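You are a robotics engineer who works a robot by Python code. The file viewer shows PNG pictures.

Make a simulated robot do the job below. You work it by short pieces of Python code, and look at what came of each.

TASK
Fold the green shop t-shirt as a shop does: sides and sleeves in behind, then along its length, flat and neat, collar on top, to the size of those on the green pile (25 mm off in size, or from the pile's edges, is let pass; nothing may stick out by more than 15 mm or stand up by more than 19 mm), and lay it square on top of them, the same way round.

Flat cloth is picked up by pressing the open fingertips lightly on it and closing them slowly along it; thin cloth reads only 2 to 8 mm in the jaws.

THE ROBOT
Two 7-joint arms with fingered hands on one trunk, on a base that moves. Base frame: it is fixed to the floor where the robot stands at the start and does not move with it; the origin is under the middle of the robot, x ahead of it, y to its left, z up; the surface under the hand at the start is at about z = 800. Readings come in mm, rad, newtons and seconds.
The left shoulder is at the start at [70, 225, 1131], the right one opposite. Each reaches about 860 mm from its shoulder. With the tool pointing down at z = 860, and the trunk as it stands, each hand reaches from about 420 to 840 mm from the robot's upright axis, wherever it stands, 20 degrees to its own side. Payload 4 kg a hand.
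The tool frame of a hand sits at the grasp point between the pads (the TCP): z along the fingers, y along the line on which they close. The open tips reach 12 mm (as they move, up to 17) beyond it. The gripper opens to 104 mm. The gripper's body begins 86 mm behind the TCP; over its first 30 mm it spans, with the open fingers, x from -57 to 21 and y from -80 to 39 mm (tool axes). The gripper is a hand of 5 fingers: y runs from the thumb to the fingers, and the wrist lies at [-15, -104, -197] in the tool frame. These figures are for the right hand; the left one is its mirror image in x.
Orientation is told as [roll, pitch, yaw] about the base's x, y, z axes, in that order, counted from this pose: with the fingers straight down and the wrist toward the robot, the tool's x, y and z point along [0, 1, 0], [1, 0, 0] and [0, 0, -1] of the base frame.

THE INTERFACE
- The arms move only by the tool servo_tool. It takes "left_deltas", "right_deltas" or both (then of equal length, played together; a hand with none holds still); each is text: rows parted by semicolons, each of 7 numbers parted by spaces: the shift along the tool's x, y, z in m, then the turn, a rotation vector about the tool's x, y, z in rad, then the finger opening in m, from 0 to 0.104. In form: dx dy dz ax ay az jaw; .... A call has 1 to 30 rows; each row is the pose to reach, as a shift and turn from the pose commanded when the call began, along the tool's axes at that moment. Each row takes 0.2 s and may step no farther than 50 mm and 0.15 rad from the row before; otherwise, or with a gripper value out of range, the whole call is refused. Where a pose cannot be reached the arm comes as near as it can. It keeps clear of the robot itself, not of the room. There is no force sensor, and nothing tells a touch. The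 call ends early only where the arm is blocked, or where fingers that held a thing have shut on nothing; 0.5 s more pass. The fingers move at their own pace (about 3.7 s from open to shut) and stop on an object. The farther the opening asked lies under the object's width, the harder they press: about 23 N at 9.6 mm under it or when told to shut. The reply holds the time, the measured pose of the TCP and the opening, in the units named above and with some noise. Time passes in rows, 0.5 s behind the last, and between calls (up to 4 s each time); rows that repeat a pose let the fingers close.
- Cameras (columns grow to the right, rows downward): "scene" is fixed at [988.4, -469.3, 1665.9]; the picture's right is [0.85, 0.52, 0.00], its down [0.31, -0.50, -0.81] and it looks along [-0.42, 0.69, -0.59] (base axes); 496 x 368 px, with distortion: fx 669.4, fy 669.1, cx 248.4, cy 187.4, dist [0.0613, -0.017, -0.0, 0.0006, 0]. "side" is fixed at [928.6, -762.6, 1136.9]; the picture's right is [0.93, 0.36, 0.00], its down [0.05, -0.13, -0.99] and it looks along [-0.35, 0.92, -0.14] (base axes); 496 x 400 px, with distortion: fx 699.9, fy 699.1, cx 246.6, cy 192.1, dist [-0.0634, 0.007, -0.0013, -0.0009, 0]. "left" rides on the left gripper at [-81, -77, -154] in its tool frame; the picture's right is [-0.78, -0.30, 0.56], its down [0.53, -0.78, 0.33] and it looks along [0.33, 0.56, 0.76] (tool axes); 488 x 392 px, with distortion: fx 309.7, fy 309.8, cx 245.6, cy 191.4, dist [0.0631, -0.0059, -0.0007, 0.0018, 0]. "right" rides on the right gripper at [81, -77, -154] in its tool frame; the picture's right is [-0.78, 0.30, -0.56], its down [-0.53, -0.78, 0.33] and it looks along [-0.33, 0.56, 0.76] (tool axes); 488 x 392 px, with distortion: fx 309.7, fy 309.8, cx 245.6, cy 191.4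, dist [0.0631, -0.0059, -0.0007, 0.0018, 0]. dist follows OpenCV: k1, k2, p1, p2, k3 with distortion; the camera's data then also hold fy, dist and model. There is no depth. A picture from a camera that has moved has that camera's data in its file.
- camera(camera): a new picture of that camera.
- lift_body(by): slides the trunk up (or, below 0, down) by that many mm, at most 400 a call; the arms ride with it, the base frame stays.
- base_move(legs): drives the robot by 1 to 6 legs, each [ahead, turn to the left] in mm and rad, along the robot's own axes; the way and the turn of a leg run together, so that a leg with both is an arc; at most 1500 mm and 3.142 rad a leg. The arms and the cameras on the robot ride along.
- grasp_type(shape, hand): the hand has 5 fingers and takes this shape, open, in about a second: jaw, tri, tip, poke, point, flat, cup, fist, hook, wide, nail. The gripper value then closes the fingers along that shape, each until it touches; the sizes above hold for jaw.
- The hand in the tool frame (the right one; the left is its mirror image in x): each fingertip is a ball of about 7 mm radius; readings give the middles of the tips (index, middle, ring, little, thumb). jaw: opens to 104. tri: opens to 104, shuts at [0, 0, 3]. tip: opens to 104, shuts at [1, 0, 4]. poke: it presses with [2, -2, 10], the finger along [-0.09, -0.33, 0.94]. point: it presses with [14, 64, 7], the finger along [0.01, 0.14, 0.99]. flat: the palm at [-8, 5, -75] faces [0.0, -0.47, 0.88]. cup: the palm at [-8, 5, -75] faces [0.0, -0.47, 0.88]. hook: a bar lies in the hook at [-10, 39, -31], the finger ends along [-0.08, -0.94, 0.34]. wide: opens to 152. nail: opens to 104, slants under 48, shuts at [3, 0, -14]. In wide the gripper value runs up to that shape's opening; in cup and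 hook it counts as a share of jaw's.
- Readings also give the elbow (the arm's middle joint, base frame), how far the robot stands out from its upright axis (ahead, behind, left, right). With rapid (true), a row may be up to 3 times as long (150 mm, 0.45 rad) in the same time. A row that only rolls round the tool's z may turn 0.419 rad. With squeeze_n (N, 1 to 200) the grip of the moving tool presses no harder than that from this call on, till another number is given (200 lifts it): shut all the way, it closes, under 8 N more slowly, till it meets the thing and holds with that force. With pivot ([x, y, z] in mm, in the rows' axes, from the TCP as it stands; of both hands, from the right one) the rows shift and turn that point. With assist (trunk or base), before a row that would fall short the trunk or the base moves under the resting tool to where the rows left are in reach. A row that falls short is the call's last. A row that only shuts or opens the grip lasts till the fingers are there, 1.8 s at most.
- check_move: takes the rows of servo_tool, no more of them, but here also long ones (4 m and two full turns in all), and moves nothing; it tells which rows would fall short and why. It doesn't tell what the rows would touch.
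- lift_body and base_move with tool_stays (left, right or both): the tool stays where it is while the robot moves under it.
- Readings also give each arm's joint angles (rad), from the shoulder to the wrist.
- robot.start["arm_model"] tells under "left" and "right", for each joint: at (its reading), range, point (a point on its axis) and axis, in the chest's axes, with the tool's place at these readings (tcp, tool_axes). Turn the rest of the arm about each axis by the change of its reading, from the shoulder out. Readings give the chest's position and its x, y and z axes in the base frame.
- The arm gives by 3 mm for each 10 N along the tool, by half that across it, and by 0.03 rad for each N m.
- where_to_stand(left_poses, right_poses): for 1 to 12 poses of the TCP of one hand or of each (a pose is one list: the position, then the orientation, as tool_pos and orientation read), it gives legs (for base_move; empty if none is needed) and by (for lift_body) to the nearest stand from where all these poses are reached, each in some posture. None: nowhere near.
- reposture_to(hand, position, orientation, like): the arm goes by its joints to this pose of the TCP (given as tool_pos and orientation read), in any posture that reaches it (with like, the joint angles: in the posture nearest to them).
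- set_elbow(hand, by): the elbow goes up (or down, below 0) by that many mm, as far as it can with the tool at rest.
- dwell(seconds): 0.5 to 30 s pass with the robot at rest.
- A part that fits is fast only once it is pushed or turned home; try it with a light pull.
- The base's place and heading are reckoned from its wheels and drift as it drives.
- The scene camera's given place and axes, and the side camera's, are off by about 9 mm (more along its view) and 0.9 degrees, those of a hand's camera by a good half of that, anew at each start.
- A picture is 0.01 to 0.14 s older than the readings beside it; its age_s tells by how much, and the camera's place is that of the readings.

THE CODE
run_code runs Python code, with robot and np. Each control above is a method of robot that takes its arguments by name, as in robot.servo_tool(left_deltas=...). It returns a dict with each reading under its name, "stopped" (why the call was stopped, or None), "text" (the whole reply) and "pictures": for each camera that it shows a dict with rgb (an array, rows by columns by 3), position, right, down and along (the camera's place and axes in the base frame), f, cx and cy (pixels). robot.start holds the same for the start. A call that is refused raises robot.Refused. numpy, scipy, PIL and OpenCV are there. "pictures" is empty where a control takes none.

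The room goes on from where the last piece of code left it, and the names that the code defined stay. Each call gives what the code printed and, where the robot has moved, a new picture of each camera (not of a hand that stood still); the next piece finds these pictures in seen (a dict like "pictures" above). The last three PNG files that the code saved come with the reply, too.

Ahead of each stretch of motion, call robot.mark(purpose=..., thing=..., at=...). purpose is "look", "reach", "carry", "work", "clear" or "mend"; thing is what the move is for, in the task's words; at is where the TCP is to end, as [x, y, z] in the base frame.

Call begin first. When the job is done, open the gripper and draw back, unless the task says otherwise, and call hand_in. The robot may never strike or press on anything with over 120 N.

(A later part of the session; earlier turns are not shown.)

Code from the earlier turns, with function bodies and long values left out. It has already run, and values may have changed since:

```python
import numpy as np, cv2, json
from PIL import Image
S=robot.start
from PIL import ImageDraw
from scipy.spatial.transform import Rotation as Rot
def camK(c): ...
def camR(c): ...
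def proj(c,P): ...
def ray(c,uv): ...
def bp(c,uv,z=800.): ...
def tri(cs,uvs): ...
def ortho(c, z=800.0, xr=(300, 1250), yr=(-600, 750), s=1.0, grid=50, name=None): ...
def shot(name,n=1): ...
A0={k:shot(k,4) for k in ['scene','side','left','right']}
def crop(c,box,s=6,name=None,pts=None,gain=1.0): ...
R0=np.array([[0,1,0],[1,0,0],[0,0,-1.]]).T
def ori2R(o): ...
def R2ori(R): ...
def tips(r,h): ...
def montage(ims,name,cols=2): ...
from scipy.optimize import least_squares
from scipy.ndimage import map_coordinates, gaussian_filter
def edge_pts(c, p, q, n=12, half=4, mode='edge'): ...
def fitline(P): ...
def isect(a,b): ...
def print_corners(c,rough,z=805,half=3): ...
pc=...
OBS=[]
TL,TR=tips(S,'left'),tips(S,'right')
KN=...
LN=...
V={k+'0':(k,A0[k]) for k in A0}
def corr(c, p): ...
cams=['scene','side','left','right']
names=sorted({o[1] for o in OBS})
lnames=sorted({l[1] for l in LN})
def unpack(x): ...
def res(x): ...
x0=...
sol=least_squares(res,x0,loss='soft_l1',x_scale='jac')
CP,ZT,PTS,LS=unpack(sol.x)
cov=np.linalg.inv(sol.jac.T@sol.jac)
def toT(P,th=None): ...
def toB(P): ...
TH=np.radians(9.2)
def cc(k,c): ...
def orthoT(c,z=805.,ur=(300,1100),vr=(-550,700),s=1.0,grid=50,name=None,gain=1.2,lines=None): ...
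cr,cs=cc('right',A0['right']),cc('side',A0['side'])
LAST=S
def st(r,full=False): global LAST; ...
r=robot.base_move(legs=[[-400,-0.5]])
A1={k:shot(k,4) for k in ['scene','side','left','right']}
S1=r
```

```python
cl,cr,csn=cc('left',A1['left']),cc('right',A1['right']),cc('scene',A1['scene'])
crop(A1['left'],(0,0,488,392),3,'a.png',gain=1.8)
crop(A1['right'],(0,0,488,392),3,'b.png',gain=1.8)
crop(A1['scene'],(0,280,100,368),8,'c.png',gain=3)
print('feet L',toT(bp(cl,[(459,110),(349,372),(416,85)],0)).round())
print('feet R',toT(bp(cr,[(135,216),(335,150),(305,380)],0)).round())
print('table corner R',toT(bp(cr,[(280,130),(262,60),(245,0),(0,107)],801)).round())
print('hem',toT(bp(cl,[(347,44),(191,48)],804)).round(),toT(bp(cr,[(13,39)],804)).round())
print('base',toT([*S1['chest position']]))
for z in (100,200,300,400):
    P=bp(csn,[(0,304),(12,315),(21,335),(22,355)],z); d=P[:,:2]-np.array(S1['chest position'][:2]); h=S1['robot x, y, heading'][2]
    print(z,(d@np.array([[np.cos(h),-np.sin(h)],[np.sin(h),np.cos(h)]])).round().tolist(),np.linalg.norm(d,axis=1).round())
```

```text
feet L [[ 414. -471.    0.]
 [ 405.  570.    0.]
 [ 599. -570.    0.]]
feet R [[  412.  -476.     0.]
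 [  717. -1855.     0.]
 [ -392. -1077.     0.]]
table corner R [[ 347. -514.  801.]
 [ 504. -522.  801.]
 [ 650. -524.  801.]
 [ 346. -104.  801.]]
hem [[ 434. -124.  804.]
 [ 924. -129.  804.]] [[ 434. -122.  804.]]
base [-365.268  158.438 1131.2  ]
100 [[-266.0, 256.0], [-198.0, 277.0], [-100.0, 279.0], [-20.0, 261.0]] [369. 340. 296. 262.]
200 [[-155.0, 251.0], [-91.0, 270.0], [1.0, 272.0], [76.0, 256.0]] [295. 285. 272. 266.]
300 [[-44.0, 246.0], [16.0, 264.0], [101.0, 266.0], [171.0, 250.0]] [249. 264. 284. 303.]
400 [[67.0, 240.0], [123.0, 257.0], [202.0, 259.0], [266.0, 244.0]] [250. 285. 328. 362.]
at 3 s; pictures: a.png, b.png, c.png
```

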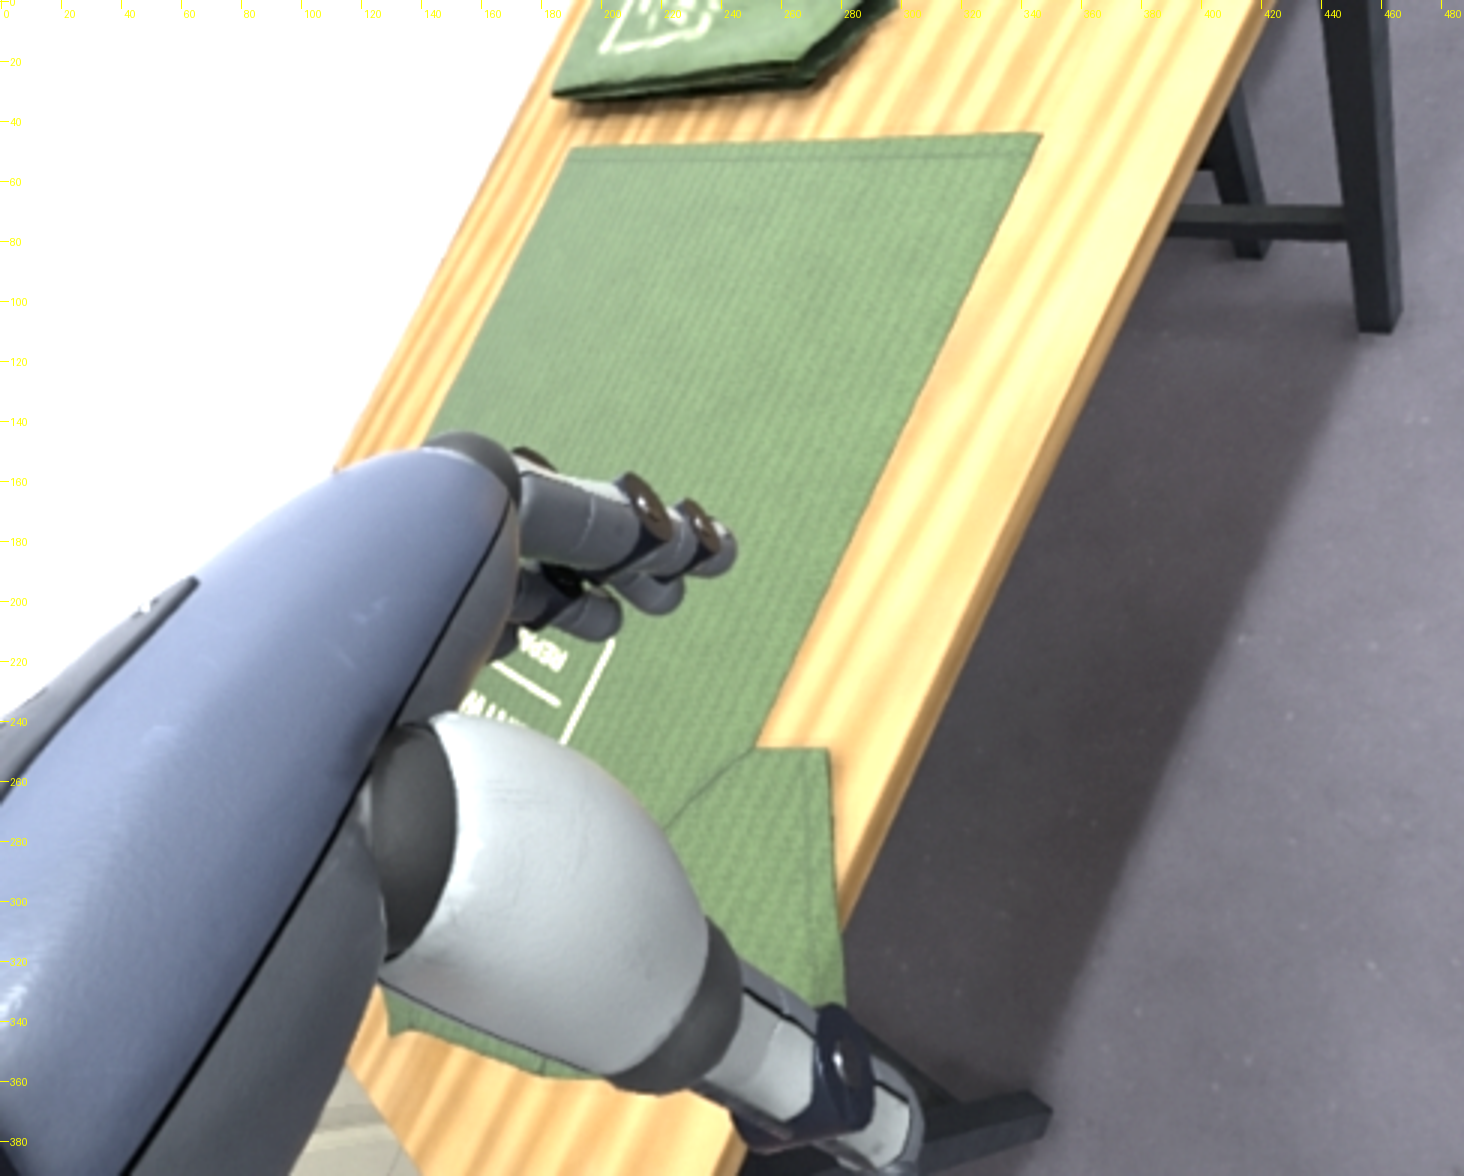

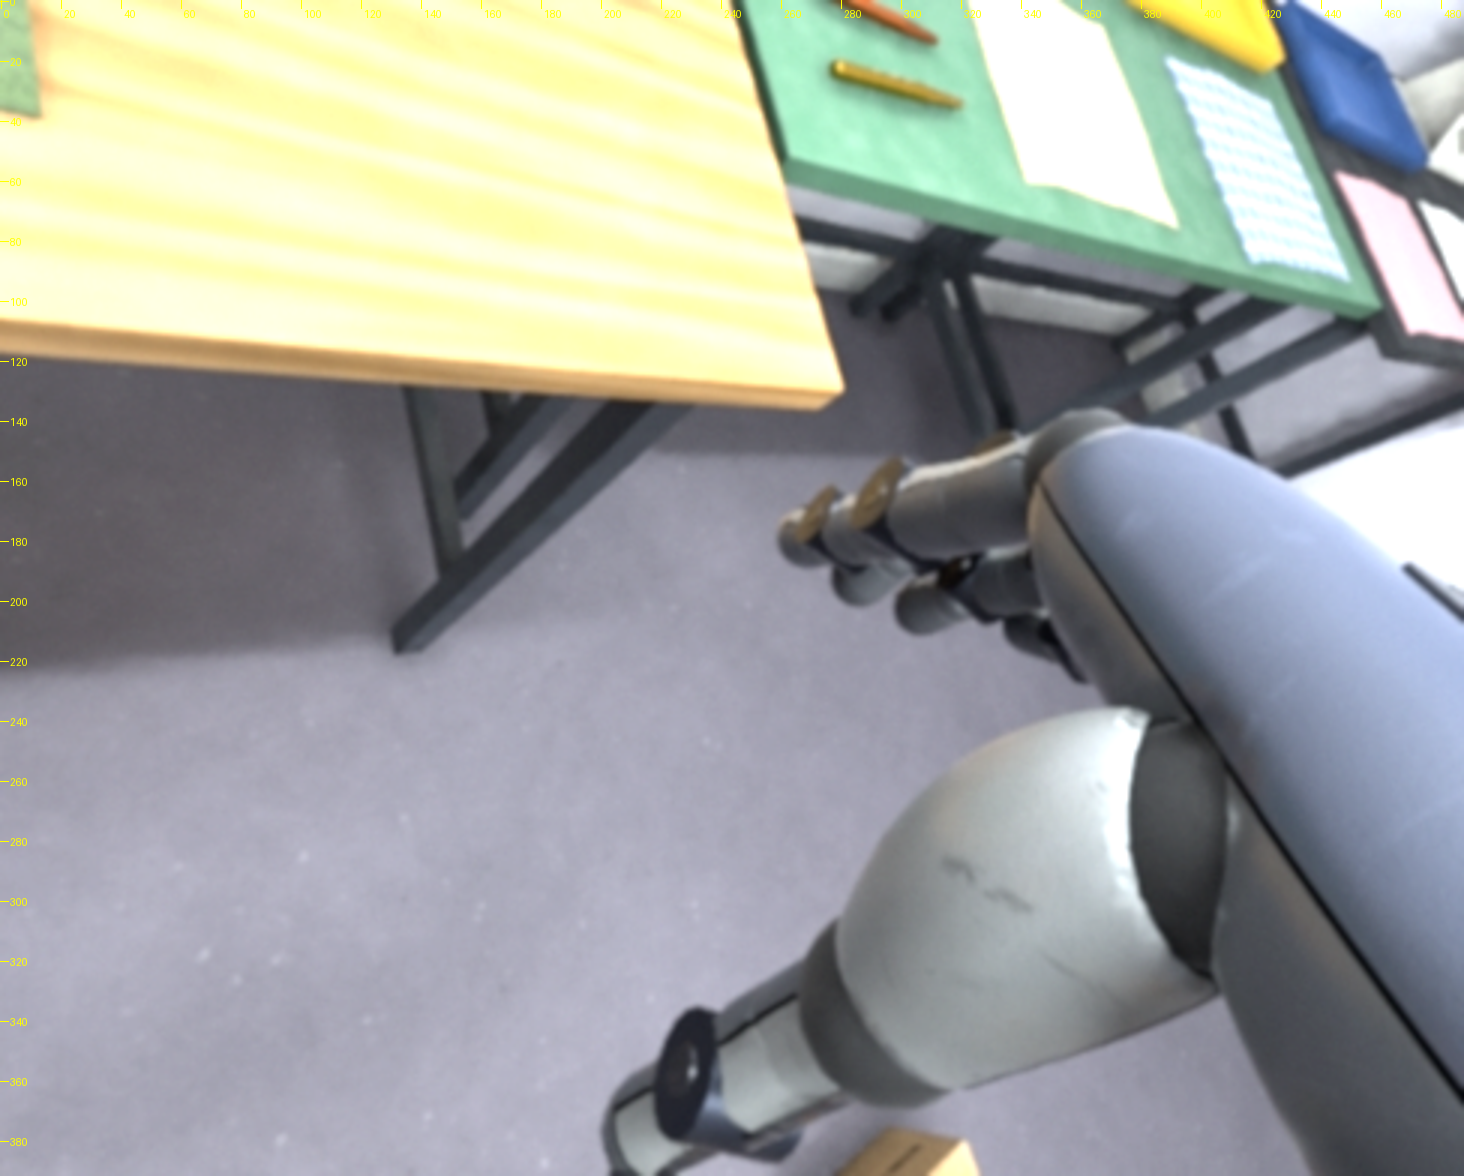

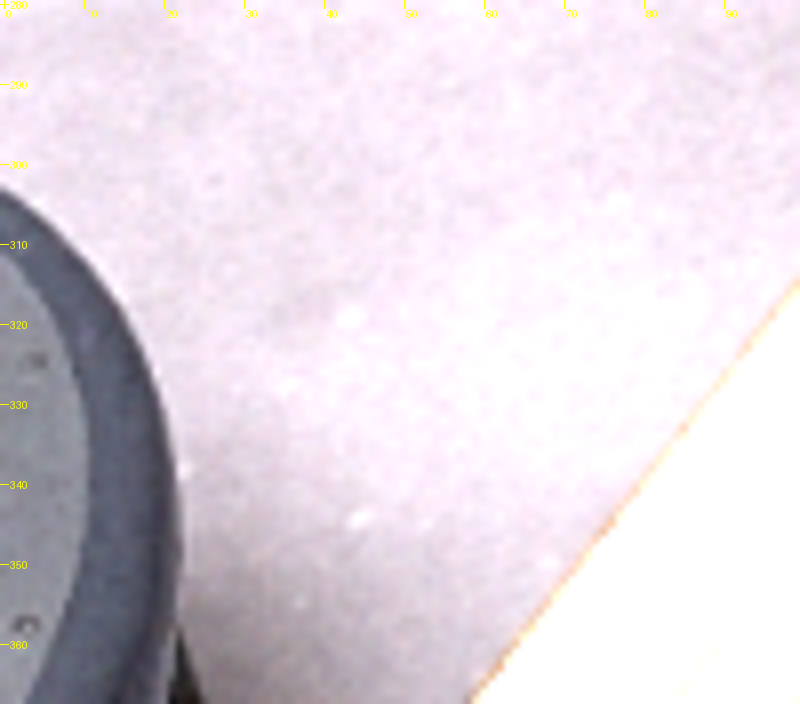

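```python
AM=S['arm_model']
def fk(h,q,full=False):
    m=AM[h]; R=np.eye(3); t=np.zeros(3); pts=[]; axs=[]
    for i in range(7):
        a=np.array(m['axis'][i]); a/=np.linalg.norm(a); p=np.array(m['point'][i])
        pts.append(R@p+t); axs.append(R@a)
        Ri=Rot.from_rotvec(a*(q[i]-m['at'][i])).as_matrix(); t=t+R@(p-Ri@p); R=R@Ri
    P=R@np.array(m['tcp'])+t; Rt=R@np.array(m['tool_axes']).T
    return (P,Rt,np.array(pts),np.array(axs)) if full else (P,Rt)
def ik(h,P,Rt,q0,it=40,mid=0.02):
    lo,hi=np.array(AM[h]['range']).T; q=np.array(q0,float)
    for k in range(it):
        p,R,pts,axs=fk(h,q,True)
        e=np.r_[(P-p)/300,Rot.from_matrix(Rt@R.T).as_rotvec()]
        J=np.r_[np.cross(axs,p-pts).T/300,axs.T]
        Ji=J.T@np.linalg.inv(J@J.T+1e-3*np.eye(6))
        x=(q-(lo+hi)/2)/((hi-lo)/2); g=-x**5
        dq=Ji@e+(np.eye(7)-np.linalg.pinv(J)@J)@g*(mid*5 if k<it-8 else 0)
        q=np.clip(q+np.clip(dq,-.3,.3),lo+.02,hi-.02)
    p,R=fk(h,q); return q,np.linalg.norm(P-p),np.linalg.norm(Rot.from_matrix(Rt@R.T).as_rotvec()),np.min(np.r_[q-lo,hi-q])
def RT(roll=0,pitch=0,yaw=0):  # degrees, table frame; pitch>0 = fingers lean forward (away from the wrist side)
    return Rot.from_euler('z',yaw,degrees=True).as_matrix()@Rot.from_euler('y',-pitch,degrees=True).as_matrix()@Rot.from_euler('x',roll,degrees=True).as_matrix()@R0
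def test(h,seq,stand,q0=None,verbose=True):
    u0,v0,hd,zc=stand; Rb=Rot.from_euler('z',hd,degrees=True).as_matrix(); q=np.array(q0 if q0 is not None else LAST[h+'_joint angles']); out=[]
    for P,o in seq:
        q,ep,er,mg=ik(h,Rb.T@(np.array(P,float)-[u0,v0,zc]),Rb.T@RT(*o),q)
        el=Rb@fk(h,q,True)[2][3]+[u0,v0,zc]; wr=Rb@fk(h,q,True)[2][5]+[u0,v0,zc]
        if verbose: print(h[0],P,o,'err %.0f %.2f margin %.2f'%(ep,er,mg),q.round(2),'elbow',el.round())
        out.append((q,ep,er,mg,el,wr))
    return out
print(fk('left',S1['left_joint angles'])[0],fk('right',S1['right_joint angles'])[0])
for h,v in (('left',520),('right',-98)):
    test(h,[((827,v,900),(0,0,0)),((827,v,812),(0,0,0)),((850,v,1100),(0,15,0)),((920,v,1340),(0,35,0)),((700,v,1110),(0,25,0)),((500,v,910),(0,20,0)),((400,v,815),(0,15,0))],(130,210,0,1180))
```

```text
[390.092 446.998 -30.172] [ 609.925   10.128 -103.247]
l (827, 520, 900) (0, 0, 0) err 43 0.07 margin 0.02 [-1.13  2.55  0.53  1.28  1.69 -0.37  0.77] elbow [ 460.  612. 1283.]
l (827, 520, 812) (0, 0, 0) err 146 0.23 margin 0.02 [-1.13  2.55  0.42  1.24  1.4  -0.19  1.15] elbow [ 459.  613. 1282.]
l (850, 520, 1100) (0, 15, 0) err 0 0.00 margin 0.13 [-0.9   2.44  0.71  1.4   1.5  -0.55  0.82] elbow [ 413.  638. 1330.]
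l (920, 520, 1340) (0, 35, 0) err 15 0.02 margin 0.02 [-0.91  2.55  1.1   0.92  1.61 -0.65  0.45] elbow [ 428.  605. 1347.]
l (700, 520, 1110) (0, 25, 0) err 0 0.00 margin 0.38 [-0.44  2.06  0.45  2.14  0.8  -0.71  1.41] elbow [ 286.  722. 1319.]
l (500, 520, 910) (0, 20, 0) err 158 0.21 margin 0.02 [-0.05  1.46 -0.11  2.49  0.24 -1.01  1.32] elbow [ 218.  762. 1140.]
l (400, 520, 815) (0, 15, 0) err 296 0.30 margin 0.02 [-0.05  1.46 -0.11  2.49  0.24 -1.01  1.32] elbow [ 218.  762. 1140.]
r (827, -98, 900) (0, 0, 0) err 0 0.00 margin 0.52 [ 1.45  0.8  -1.64  1.27 -1.99  0.85 -2.49] elbow [ 443. -237. 1150.]
r (827, -98, 812) (0, 0, 0) err 0 0.00 margin 0.58 [ 1.36  0.73 -1.76  1.15 -2.03  0.65 -2.42] elbow [ 453. -219. 1121.]
r (850, -98, 1100) (0, 15, 0) err 0 0.00 margin 0.56 [ 1.8   0.87 -1.66  1.4  -1.97  0.91 -2.44] elbow [ 423. -254. 1229.]
r (920, -98, 1340) (0, 35, 0) err 0 0.00 margin 0.29 [ 2.06  0.61 -1.62  0.92 -1.84  0.81 -2.71] elbow [ 450. -188. 1311.]
r (700, -98, 1110) (0, 25, 0) err 0 0.00 margin 0.37 [ 1.88  1.31 -1.7   2.14 -2.3   1.   -2.07] elbow [ 301. -329. 1210.]
r (500, -98, 910) (0, 20, 0) err 52 0.27 margin 0.02 [ 2.04  1.93 -2.55  2.49 -2.84  0.89 -1.87] elbow [ 114. -328. 1118.]
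r (400, -98, 815) (0, 15, 0) err 109 0.19 margin 0.02 [ 2.04  2.55 -2.55  2.49 -2.84  0.61 -2.75] elbow [ -31. -210. 1045.]
at 3 s; pictures: none, as the robot has not moved
```

```python
QR=[1.45,0.6,-1.5,1.4,-2.0,1.1,-2.2]; QL=[1.45,0.6,1.5,1.4,2.0,-1.1,2.2]
print(fk('left',QL)[0],fk('right',QR)[0])
for h,v,q0 in (('left',520,QL),('right',-98,QR)):
    o=test(h,[((827,v,900),(0,0,0)),((827,v,812),(0,0,0)),((827,v,900),(0,0,0))],(120,210,0,1131),q0)
    o=test(h,[((827,v,1170),(0,0,0)),((920,v,1345),(0,20,0)),((700,v,1110),(0,20,0)),((500,v,910),(0,20,0)),((400,v,815),(0,15,0)),((400,v,815),(0,0,0))],(120,210,0,1400),o[-1][0])
print()
o=test('left',[((885,395,812),(0,0,0)),((885,395,812),(0,0,-25)),((885,395,812),(0,0,-60))],(120,210,0,1100),QL)
o=test('left',[((660,395,1000),(0,0,0)),((440,395,820),(0,0,0)),((440,395,820),(0,20,0))],(120,210,0,1280),o[0][0])
```

```text
[110.681 786.355 185.964] [ 665.977 -144.04  -242.095]
l (827, 520, 900) (0, 0, 0) err 0 0.00 margin 0.13 [ 1.91 -0.27  2.31  1.25  1.65  0.71  2.01] elbow [ 498.  362. 1225.]
l (827, 520, 812) (0, 0, 0) err 0 0.00 margin 0.10 [ 1.64 -0.3   2.13  1.17  1.96  0.74  1.94] elbow [ 510.  352. 1142.]
l (827, 520, 900) (0, 0, 0) err 0 0.00 margin 0.05 [ 1.78 -0.35  2.06  1.25  1.84  0.86  2.04] elbow [ 501.  337. 1188.]
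l (827, 520, 1170) (0, 0, 0) err 0 0.00 margin 0.05 [ 1.78 -0.35  2.05  1.25  1.84  0.87  2.05] elbow [ 501.  337. 1456.]
l (920, 520, 1345) (0, 20, 0) err 0 0.00 margin 0.12 [ 1.91 -0.28  1.95  1.    1.92  0.8   2.15] elbow [ 496.  362. 1501.]
l (700, 520, 1110) (0, 20, 0) err 0 0.00 margin 0.03 [ 1.9  -0.37  2.47  1.98  2.78  1.09  0.87] elbow [ 490.  327. 1486.]
l (500, 520, 910) (0, 20, 0) err 49 0.24 margin 0.02 [ 1.32 -0.06  2.55  2.01  2.84  1.67  0.36] elbow [ 506.  428. 1303.]
l (400, 520, 815) (0, 15, 0) err 62 0.35 margin 0.02 [0.99 0.01 2.55 1.81 2.84 1.7  0.3 ] elbow [ 457.  449. 1206.]
l (400, 520, 815) (0, 0, 0) err 28 0.23 margin 0.02 [ 1.08 -0.15  2.55  1.88  2.84  1.41  0.48] elbow [ 472.  398. 1231.]
r (827, -98, 900) (0, 0, 0) err 0 0.00 margin 0.46 [ 1.54  0.78 -1.63  1.25 -1.91  0.92 -2.55] elbow [ 438. -234. 1123.]
r (827, -98, 812) (0, 0, 0) err 0 0.00 margin 0.52 [ 1.44  0.74 -1.74  1.17 -1.96  0.74 -2.48] elbow [ 444. -223. 1093.]
r (827, -98, 900) (0, 0, 0) err 0 0.00 margin 0.47 [ 1.59  0.78 -1.71  1.25 -1.87  0.89 -2.53] elbow [ 438. -233. 1132.]
r (827, -98, 1170) (0, 0, 0) err 0 0.00 margin 0.47 [ 1.59  0.78 -1.71  1.25 -1.87  0.89 -2.53] elbow [ 438. -233. 1402.]
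r (920, -98, 1345) (0, 20, 0) err 0 0.00 margin 0.37 [ 1.79  0.65 -1.69  1.   -1.86  0.76 -2.63] elbow [ 458. -199. 1458.]
r (700, -98, 1110) (0, 20, 0) err 4 0.02 margin 0.02 [ 1.11  1.2  -1.49  1.98 -2.84  0.8  -1.8 ] elbow [ 314. -316. 1341.]
r (500, -98, 910) (0, 20, 0) err 100 0.67 margin 0.02 [-0.58  0.79 -0.23  2.13 -2.84  0.67 -2.06] elbow [  78. -247. 1193.]
r (400, -98, 815) (0, 15, 0) err 8 0.16 margin 0.02 [-0.74  0.29  0.05  1.77 -2.84  0.13 -2.98] elbow [  -9. -111. 1153.]
r (400, -98, 815) (0, 0, 0) err 11 0.10 margin 0.02 [-0.66  0.34  0.04  1.87 -2.84  0.56 -2.98] elbow [  14. -127. 1143.]

l (885, 395, 812) (0, 0, 0) err 6 0.01 margin 0.02 [ 1.65 -0.38  2.19  0.86  1.48  0.61  2.54] elbow [ 502.  327. 1115.]
l (885, 395, 812) (0, 0, -25) err 0 0.00 margin 0.12 [ 1.56 -0.29  2.    0.71  1.83  0.9   2.04] elbow [ 511.  359. 1089.]
l (885, 395, 812) (0, 0, -60) err 61 0.09 margin 0.27 [ 1.52 -0.13  1.94  0.35  1.94  1.26  1.63] elbow [ 518.  410. 1075.]
l (660, 395, 1000) (0, 0, 0) err 155 0.33 margin 0.02 [ 2.22 -0.38  2.55  2.11  2.46  0.62  1.19] elbow [ 447.  322. 1455.]
l (440, 395, 820) (0, 0, 0) err 133 0.18 margin 0.02 [ 1.53 -0.38  2.55  2.39  2.84  1.31  0.64] elbow [ 499.  322. 1250.]
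l (440, 395, 820) (0, 20, 0) err 95 0.45 margin 0.02 [ 1.39 -0.32  2.55  2.35  2.84  1.79  0.28] elbow [ 499.  342. 1207.]
at 3 s; pictures: none, as the robot has not moved
```

```python
QA=[1.45,0.6,-1.5,1.4,-2.0,1.1,-2.2]; QB=[1.45,0.6,-1.5,1.4,1.14,-1.1,0.94]
print([ (fk(h,q)[0].round(),R2ori(fk(h,q)[1]).round(2)) for h in('left','right') for q in (QA,QB)])
def dense(seq,n=4):
    out=[seq[0]]
    for (a,oa),(b,ob) in zip(seq[:-1],seq[1:]):
        for t in np.linspace(0,1,n+1)[1:]: out.append((tuple(np.round(np.array(a)*(1-t)+np.array(b)*t).astype(int).tolist()),tuple(np.round(np.array(oa)*(1-t)+np.array(ob)*t).astype(int).tolist())))
    return out
def test2(h,seq,stand,q0,n=4):
    d=dense(seq,n); o=test(h,d,stand,q0,False)
    for i in range(0,len(d),n):
        q,ep,er,mg,el,wr=o[i]; print(h[0],d[i],'err %.0f %.2f m %.2f'%(ep,er,mg),q.round(2),'el',el.round())
    return o[-1][0]
for h,v,q0 in (('left',520,QB),('right',-98,QB),('right',-98,QA)):
    q=test2(h,[((827,v,900),(0,0,0)),((827,v,812),(0,0,0))],(120,210,0,1131),q0)
    q=test2(h,[((827,v,1170),(0,0,0)),((920,v,1345),(0,20,0)),((700,v,1110),(0,10,0)),((500,v,910),(0,0,0)),((400,v,815),(0,0,0))],(120,210,0,1400),q)
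    print()
```

```text
[(array([ 666.,  144., -242.]), array([-0.15,  0.11,  0.01])), (array([ 666.,  144., -242.]), array([-0.14,  0.1 ,  0.01])), (array([ 666., -144., -242.]), array([ 0.15,  0.11, -0.01])), (array([ 666., -144., -242.]), array([ 0.14,  0.1 , -0.01]))]
l ((827, 520, 900), (0, 0, 0)) err 0 0.00 m 1.00 [ 1.41  0.78 -1.41  1.25  1.13 -1.01  0.54] el [ 435.  653. 1096.]
l ((827, 520, 812), (0, 0, 0)) err 0 0.00 m 1.08 [ 1.16  0.72 -1.23  1.17  0.97 -0.93  0.51] el [ 431.  639. 1034.]
l ((827, 520, 1170), (0, 0, 0)) err 0 0.00 m 0.91 [ 1.29  0.76 -1.19  1.25  1.03 -1.1   0.49] el [ 435.  648. 1338.]
l ((920, 520, 1345), (0, 20, 0)) err 0 0.00 m 0.96 [ 1.51  0.61 -1.07  1.    0.94 -0.98  0.36] el [ 471.  609. 1393.]
l ((700, 520, 1110), (0, 10, 0)) err 0 0.00 m 0.60 [ 0.91  1.13 -1.12  1.91  0.62 -0.94  0.96] el [ 319.  726. 1311.]
l ((500, 520, 910), (0, 0, 0)) err 0 0.00 m 0.48 [ 0.24  1.21 -1.13  2.03  0.01 -0.79  1.41] el [ 229.  738. 1274.]
l ((400, 520, 815), (0, 0, 0)) err 0 0.00 m 0.65 [-0.18  1.08 -1.    1.86 -0.49 -0.69  1.69] el [ 170.  718. 1230.]

r ((827, -98, 900), (0, 0, 0)) err 0 0.00 m 0.99 [ 1.42  0.78 -1.41  1.25  1.13 -1.01  0.55] el [ 436. -233. 1096.]
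r ((827, -98, 812), (0, 0, 0)) err 0 0.00 m 1.08 [ 1.16  0.72 -1.23  1.17  0.96 -0.93  0.52] el [ 432. -219. 1034.]
r ((827, -98, 1170), (0, 0, 0)) err 0 0.00 m 0.90 [ 1.29  0.75 -1.19  1.25  1.02 -1.1   0.5 ] el [ 435. -227. 1337.]
r ((920, -98, 1345), (0, 20, 0)) err 0 0.00 m 0.97 [ 1.51  0.61 -1.08  1.    0.94 -0.98  0.37] el [ 471. -189. 1393.]
r ((700, -98, 1110), (0, 10, 0)) err 0 0.00 m 0.60 [ 0.91  1.13 -1.12  1.91  0.62 -0.95  0.96] el [ 320. -305. 1310.]
r ((500, -98, 910), (0, 0, 0)) err 0 0.00 m 0.48 [ 0.24  1.21 -1.13  2.03  0.01 -0.79  1.41] el [ 230. -317. 1272.]
r ((400, -98, 815), (0, 0, 0)) err 0 0.00 m 0.65 [-0.18  1.07 -1.01  1.87 -0.48 -0.7   1.68] el [ 170. -297. 1229.]

r ((827, -98, 900), (0, 0, 0)) err 0 0.00 m 0.46 [ 1.54  0.78 -1.63  1.25 -1.91  0.92 -2.55] el [ 438. -234. 1123.]
r ((827, -98, 812), (0, 0, 0)) err 0 0.00 m 0.53 [ 1.45  0.74 -1.77  1.17 -1.95  0.73 -2.47] el [ 445. -222. 1097.]
r ((827, -98, 1170), (0, 0, 0)) err 0 0.00 m 0.47 [ 1.59  0.78 -1.72  1.25 -1.87  0.89 -2.53] el [ 438. -233. 1403.]
r ((920, -98, 1345), (0, 20, 0)) err 0 0.00 m 0.38 [ 1.8   0.65 -1.71  1.   -1.84  0.75 -2.62] el [ 458. -199. 1461.]
r ((700, -98, 1110), (0, 10, 0)) err 0 0.00 m 0.34 [ 1.29  1.16 -1.59  1.91 -2.52  0.85 -2.  ] el [ 334. -310. 1358.]
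r ((500, -98, 910), (0, 0, 0)) err 21 0.12 m 0.02 [-0.32  0.9  -0.36  2.04 -2.84  0.84 -2.32] el [ 142. -270. 1195.]
r ((400, -98, 815), (0, 0, 0)) err 11 0.10 m 0.02 [-0.66  0.34  0.04  1.87 -2.84  0.56 -2.98] el [  14. -127. 1143.]
at 3 s; pictures: none, as the robot has not moved
```

```python
for nm,q0 in (('A',QA),('B',QB)):
    print('--- right',nm)
    print('fold B'); q=test2('right',[((750,-105,812),(0,0,0)),((660,-105,900),(0,0,0)),((570,-105,820),(0,0,0))],(120,210,0,1200),q0)
    print('P near'); q=test2('right',[((500,-95,900),(0,0,0)),((430,-95,815),(0,0,90)),((430,-60,1170),(0,0,90)),((430,255,830),(0,0,90))],(80,210,-15,1300),q0)
    print('R pick'); q=test2('right',[((600,200,900),(0,0,40)),((647,230,815),(0,0,90)),((647,200,1200),(0,20,90))],(0,-200,55,1200),q0)
    print('R lay'); q=test2('right',[((800,-410,1200),(0,30,0)),((975,-410,1190),(0,45,0)),((640,-410,860),(0,15,0))],(120,-230,-5,1180),q)
print('--- left')
print('P far'); q=test2('left',[((650,100,900),(0,0,-30)),((647,-95,815),(0,0,-90)),((647,-60,1170),(0,0,-90)),((647,255,830),(0,0,-90))],(80,210,-15,1200),QB)
print('R pick'); q=test2('left',[((400,200,900),(0,0,55)),((430,230,815),(0,0,90)),((430,200,1200),(0,20,90))],(0,-200,55,1200),QB)
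print('R lay'); q=test2('left',[((800,-190,1200),(0,30,0)),((975,-190,1190),(0,45,0)),((640,-190,860),(0,15,0))],(120,-230,-5,1180),q)
```

```text
--- right A
fold B
r ((750, -105, 812), (0, 0, 0)) err 0 0.00 m 0.58 [ 1.24  0.91 -1.68  1.45 -2.28  0.7  -2.22] el [ 397. -263. 1128.]
r ((660, -105, 900), (0, 0, 0)) err 0 0.00 m 0.56 [ 1.29  1.2  -1.56  1.94 -2.3   0.95 -2.15] el [ 323. -315. 1162.]
r ((570, -105, 820), (0, 0, 0)) err 0 0.00 m 0.19 [ 0.79  1.31 -1.36  2.12 -2.67  0.88 -1.94] el [ 266. -329. 1131.]
P near
r ((500, -95, 900), (0, 0, 0)) err 0 0.00 m 0.18 [ 1.04  0.97 -1.62  2.01 -2.68  0.92 -1.99] el [ 192. -322. 1196.]
r ((430, -95, 815), (0, 0, 90)) err 146 0.28 m 0.02 [ 1.68  0.55 -2.55  1.58 -2.84 -0.55 -2.42] el [ 325. -256. 1314.]
r ((430, -60, 1170), (0, 0, 90)) err 178 0.36 m 0.02 [ 2.74  0.59 -2.55  2.04 -2.84 -0.97 -1.78] el [ 166. -226. 1552.]
r ((430, 255, 830), (0, 0, 90)) err 0 0.00 m 0.05 [ 1.56 -0.21 -2.52  1.57 -2.35 -0.03 -2.41] el [ 419.  -30. 1279.]
R pick
r ((600, 200, 900), (0, 0, 40)) err 0 0.00 m 0.62 [ 1.45  0.74 -1.7   1.44 -2.25  1.04 -1.93] el [ 541. -181. 1167.]
r ((647, 230, 815), (0, 0, 90)) err 38 1.00 m 0.02 [ 1.16  0.41 -1.05  0.45 -1.57  0.88 -2.98] el [ 485. -102. 1086.]
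r ((647, 200, 1200), (0, 20, 90)) err 20 0.51 m 0.02 [ 1.51  0.81 -0.9   1.15 -1.56  1.17 -2.98] el [ 549. -206. 1198.]
R lay
r ((800, -410, 1200), (0, 30, 0)) err 0 0.00 m 0.54 [ 1.86  0.63 -1.55  1.65 -2.32  1.1  -2.01] el [ 419. -662. 1261.]
r ((975, -410, 1190), (0, 45, 0)) err 0 0.00 m 0.31 [ 1.8   0.26 -1.82  0.87 -2.56  0.51 -1.83] el [ 479. -554. 1249.]
r ((640, -410, 860), (0, 15, 0)) err 12 0.06 m 0.02 [ 1.32  0.8  -1.82  2.09 -2.84  1.18 -1.53] el [ 384. -703. 1114.]
--- right B
fold B
r ((750, -105, 812), (0, 0, 0)) err 0 0.00 m 1.06 [ 1.11  0.91 -1.48  1.45  0.83 -0.77  0.84] el [ 387. -263. 1105.]
r ((660, -105, 900), (0, 0, 0)) err 0 0.00 m 0.57 [ 1.    1.18 -1.21  1.94  0.82 -1.04  0.89] el [ 314. -313. 1128.]
r ((570, -105, 820), (0, 0, 0)) err 0 0.00 m 0.39 [ 0.63  1.3  -1.16  2.12  0.48 -0.9   1.14] el [ 259. -328. 1119.]
P near
r ((500, -95, 900), (0, 0, 0)) err 0 0.00 m 0.50 [ 1.01  0.97 -1.58  2.01  0.47 -0.93  1.13] el [ 189. -322. 1191.]
r ((430, -95, 815), (0, 0, 90)) err 0 0.00 m 0.98 [ 0.77  0.88 -1.33  1.53  1.78 -1.   -1.48] el [ 181. -301. 1142.]
r ((430, -60, 1170), (0, 0, 90)) err 0 0.00 m 0.53 [ 1.33  0.99 -1.05  1.97  2.06 -1.48 -0.82] el [ 206. -333. 1263.]
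r ((430, 255, 830), (0, 0, 90)) err 0 0.00 m 0.58 [ 0.75  0.17 -1.47  1.57  1.1  -0.94 -0.58] el [ 297. -120. 1061.]
R pick
r ((600, 200, 900), (0, 0, 40)) err 0 0.00 m 0.89 [ 1.32  0.74 -1.49  1.44  0.82 -1.12  1.13] el [ 538. -187. 1137.]
r ((647, 230, 815), (0, 0, 90)) err 0 0.00 m 0.60 [ 1.11  0.49 -1.09  0.64  1.54 -0.86 -0.71] el [ 495. -129. 1076.]
r ((647, 200, 1200), (0, 20, 90)) err 0 0.00 m 0.81 [ 1.47  0.8  -0.84  1.18  1.54 -1.19 -0.34] el [ 548. -206. 1189.]
R lay
r ((800, -410, 1200), (0, 30, 0)) err 0 0.00 m 0.69 [ 1.49  0.54 -1.02  1.65  0.62 -1.32  0.86] el [ 447. -641. 1168.]
r ((975, -410, 1190), (0, 45, 0)) err 0 0.00 m 0.63 [ 1.5   0.23 -1.08  0.87  0.35 -0.65  0.8 ] el [ 489. -545. 1167.]
r ((640, -410, 860), (0, 15, 0)) err 0 0.00 m 0.42 [ 0.76  0.77 -1.16  2.09  0.17 -1.26  1.18] el [ 329. -691. 1005.]
--- left
P far
l ((650, 100, 900), (0, 0, -30)) err 0 0.00 m 0.79 [ 1.32  0.5  -1.56  1.72  0.76 -1.16  1.11] el [ 522.  471. 1125.]
l ((647, -95, 815), (0, 0, -90)) err 0 0.00 m 0.15 [ 1.17 -0.25 -1.25  0.4   1.53 -0.9  -0.88] el [ 462.  237. 1083.]
l ((647, -60, 1170), (0, 0, -90)) err 0 0.00 m 0.35 [ 1.71 -0.05 -1.16  0.78  1.67 -1.37 -0.46] el [ 509.  291. 1255.]
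l ((647, 255, 830), (0, 0, -90)) err 0 0.00 m 0.99 [ 0.9   0.83 -1.11  1.53  1.61 -1.02 -0.85] el [ 450.  584. 1061.]
R pick
l ((400, 200, 900), (0, 0, 55)) err 0 0.00 m 0.45 [ 1.34  0.05 -1.61  1.47  0.7  -1.43  1.51] el [  44.  247. 1125.]
l ((430, 230, 815), (0, 0, 90)) err 0 0.00 m 0.11 [ 1.13 -0.29 -1.51  0.79  0.5  -1.53  1.78] el [ 111.  151. 1070.]
l ((430, 200, 1200), (0, 20, 90)) err 0 0.00 m 0.04 [ 2.11 -0.37 -1.78  1.    1.25 -1.83  1.8 ] el [ 117.  121. 1351.]
R lay
l ((800, -190, 1200), (0, 30, 0)) err 0 0.00 m 0.74 [ 2.01  0.52 -1.72  1.69  0.81 -1.27  1.41] el [ 490.  111. 1303.]
l ((975, -190, 1190), (0, 45, 0)) err 0 0.00 m 0.67 [ 1.59  0.27 -1.33  1.    0.26 -0.87  1.16] el [ 537.   30. 1192.]
l ((640, -190, 860), (0, 15, 0)) err 0 0.00 m 0.43 [ 0.9   0.58 -1.37  2.08  0.09 -1.57  1.45] el [ 449.  133. 1005.]
at 3 s; pictures: none, as the robot has not moved
```

```python
def arc(p,d,a):
    x,y,h=p
    if abs(a)<1e-6: return np.array([x+d*np.cos(h),y+d*np.sin(h),h])
    return np.array([x+d/a*(np.sin(h+a)-np.sin(h)),y-d/a*(np.cos(h+a)-np.cos(h)),h+a])
p0=np.array([-386+5,97.5+2,-0.505]); tg=np.r_[toB([120,210,0])[:2],TH]
f=lambda x:(arc(arc(p0,70,x[0]),x[1],x[2])-tg)*[1,1,300]
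x=least_squares(f,[.9,420,-.25]).x; print(x,f(x))
robot.mark(purpose='reach',thing='green shop t-shirt',at=toB([730,220,1028]).round().tolist())
r=robot.base_move(legs=[[70,float(x[0])],[float(x[1]),float(x[2])]]); st(r)
A2={k:shot(k,4) for k in ['scene','side','left','right']}; S2=r
```

```text
[  0.968 420.366  -0.302] [-0. -0.  0.]
t 8.5 stopped None base [92.7, 227.4, 0.162] chest [90.2, 229.4, 1131.2]
  left T [ 514.5  660.5 1100.9] ori [0.  0.  0.2] gap 103.6 q [-0.141, 1.395, 0.888, 2.07, 1.506, -1.712, 0.363] elbow [ 201.  765. 1087.]
  right T [ 736.3  224.1 1028.2] ori [0.  0.  0.2] gap 103.6 q [1.672, 0.253, -1.419, 1.491, -2.094, 1.532, -1.934] elbow [ 520.  -75. 1167.]
at 8 s; pictures: scene, right, left, side
```

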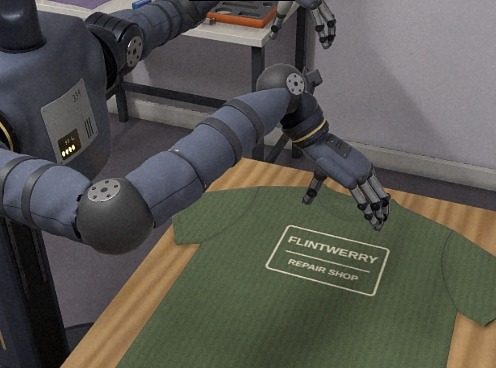

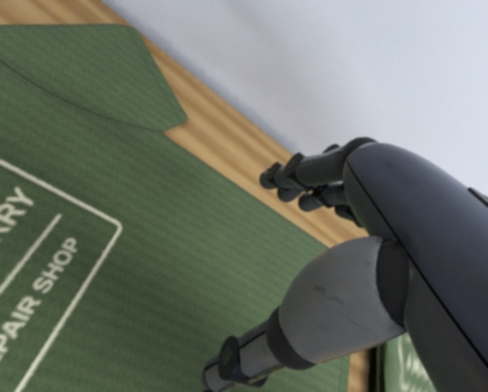

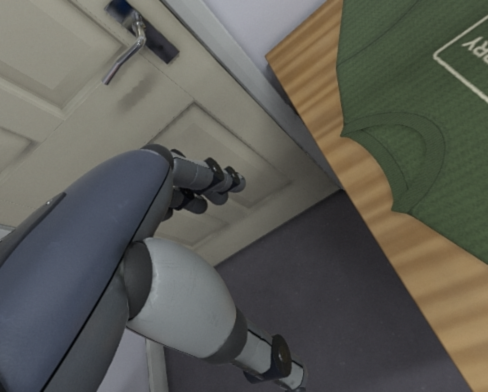

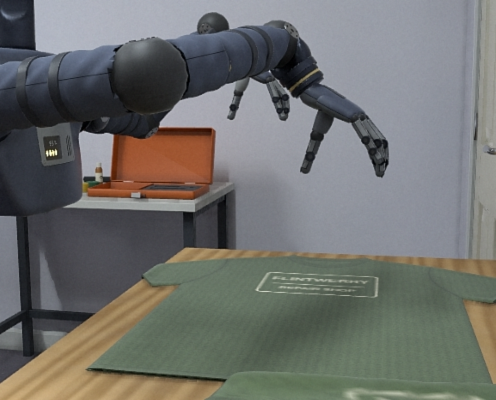

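```python
C2={k:cc(k,A2[k]) for k in A2}
T2=np.r_[tips(S2,'left'),tips(S2,'right')]
PP=np.array([PTS[n] for n in names])
montage([crop(A2['scene'],(295,175,400,240),7,gain=1.4,pts=proj(C2['scene'],T2)),crop(A2['scene'],(260,5,365,60),7,gain=1.4,pts=proj(C2['scene'],T2)),crop(A2['side'],(295,140,400,190),7,gain=1.3,pts=proj(C2['side'],T2)),crop(A2['side'],(215,90,320,135),7,gain=1.3,pts=proj(C2['side'],T2))],'a.png')
crop(A2['right'],(0,0,240,300),5,'b.png',gain=1.3,pts=proj(C2['right'],PP))
crop(A2['left'],(250,0,488,230),5,'c.png',gain=1.4,pts=proj(C2['left'],PP))
for p in [(82,170),(80,197),(30,216)]:
    d=ray(C2['side'],[p])[0]; o=toT(C2['side']['position']); d=toT(d); print([(o+d*(v-o[1])/d[1]).round() for v in (120,215,310)])
```

```text
[array([ 334.,  120., 1028.]), array([ 291.,  215., 1018.]), array([ 248.,  310., 1008.])]
[array([329., 120., 985.]), array([286., 215., 971.]), array([242., 310., 957.])]
[array([241., 120., 951.]), array([189., 215., 934.]), array([137., 310., 917.])]
at 8 s; pictures: a.png, b.png, c.png
```

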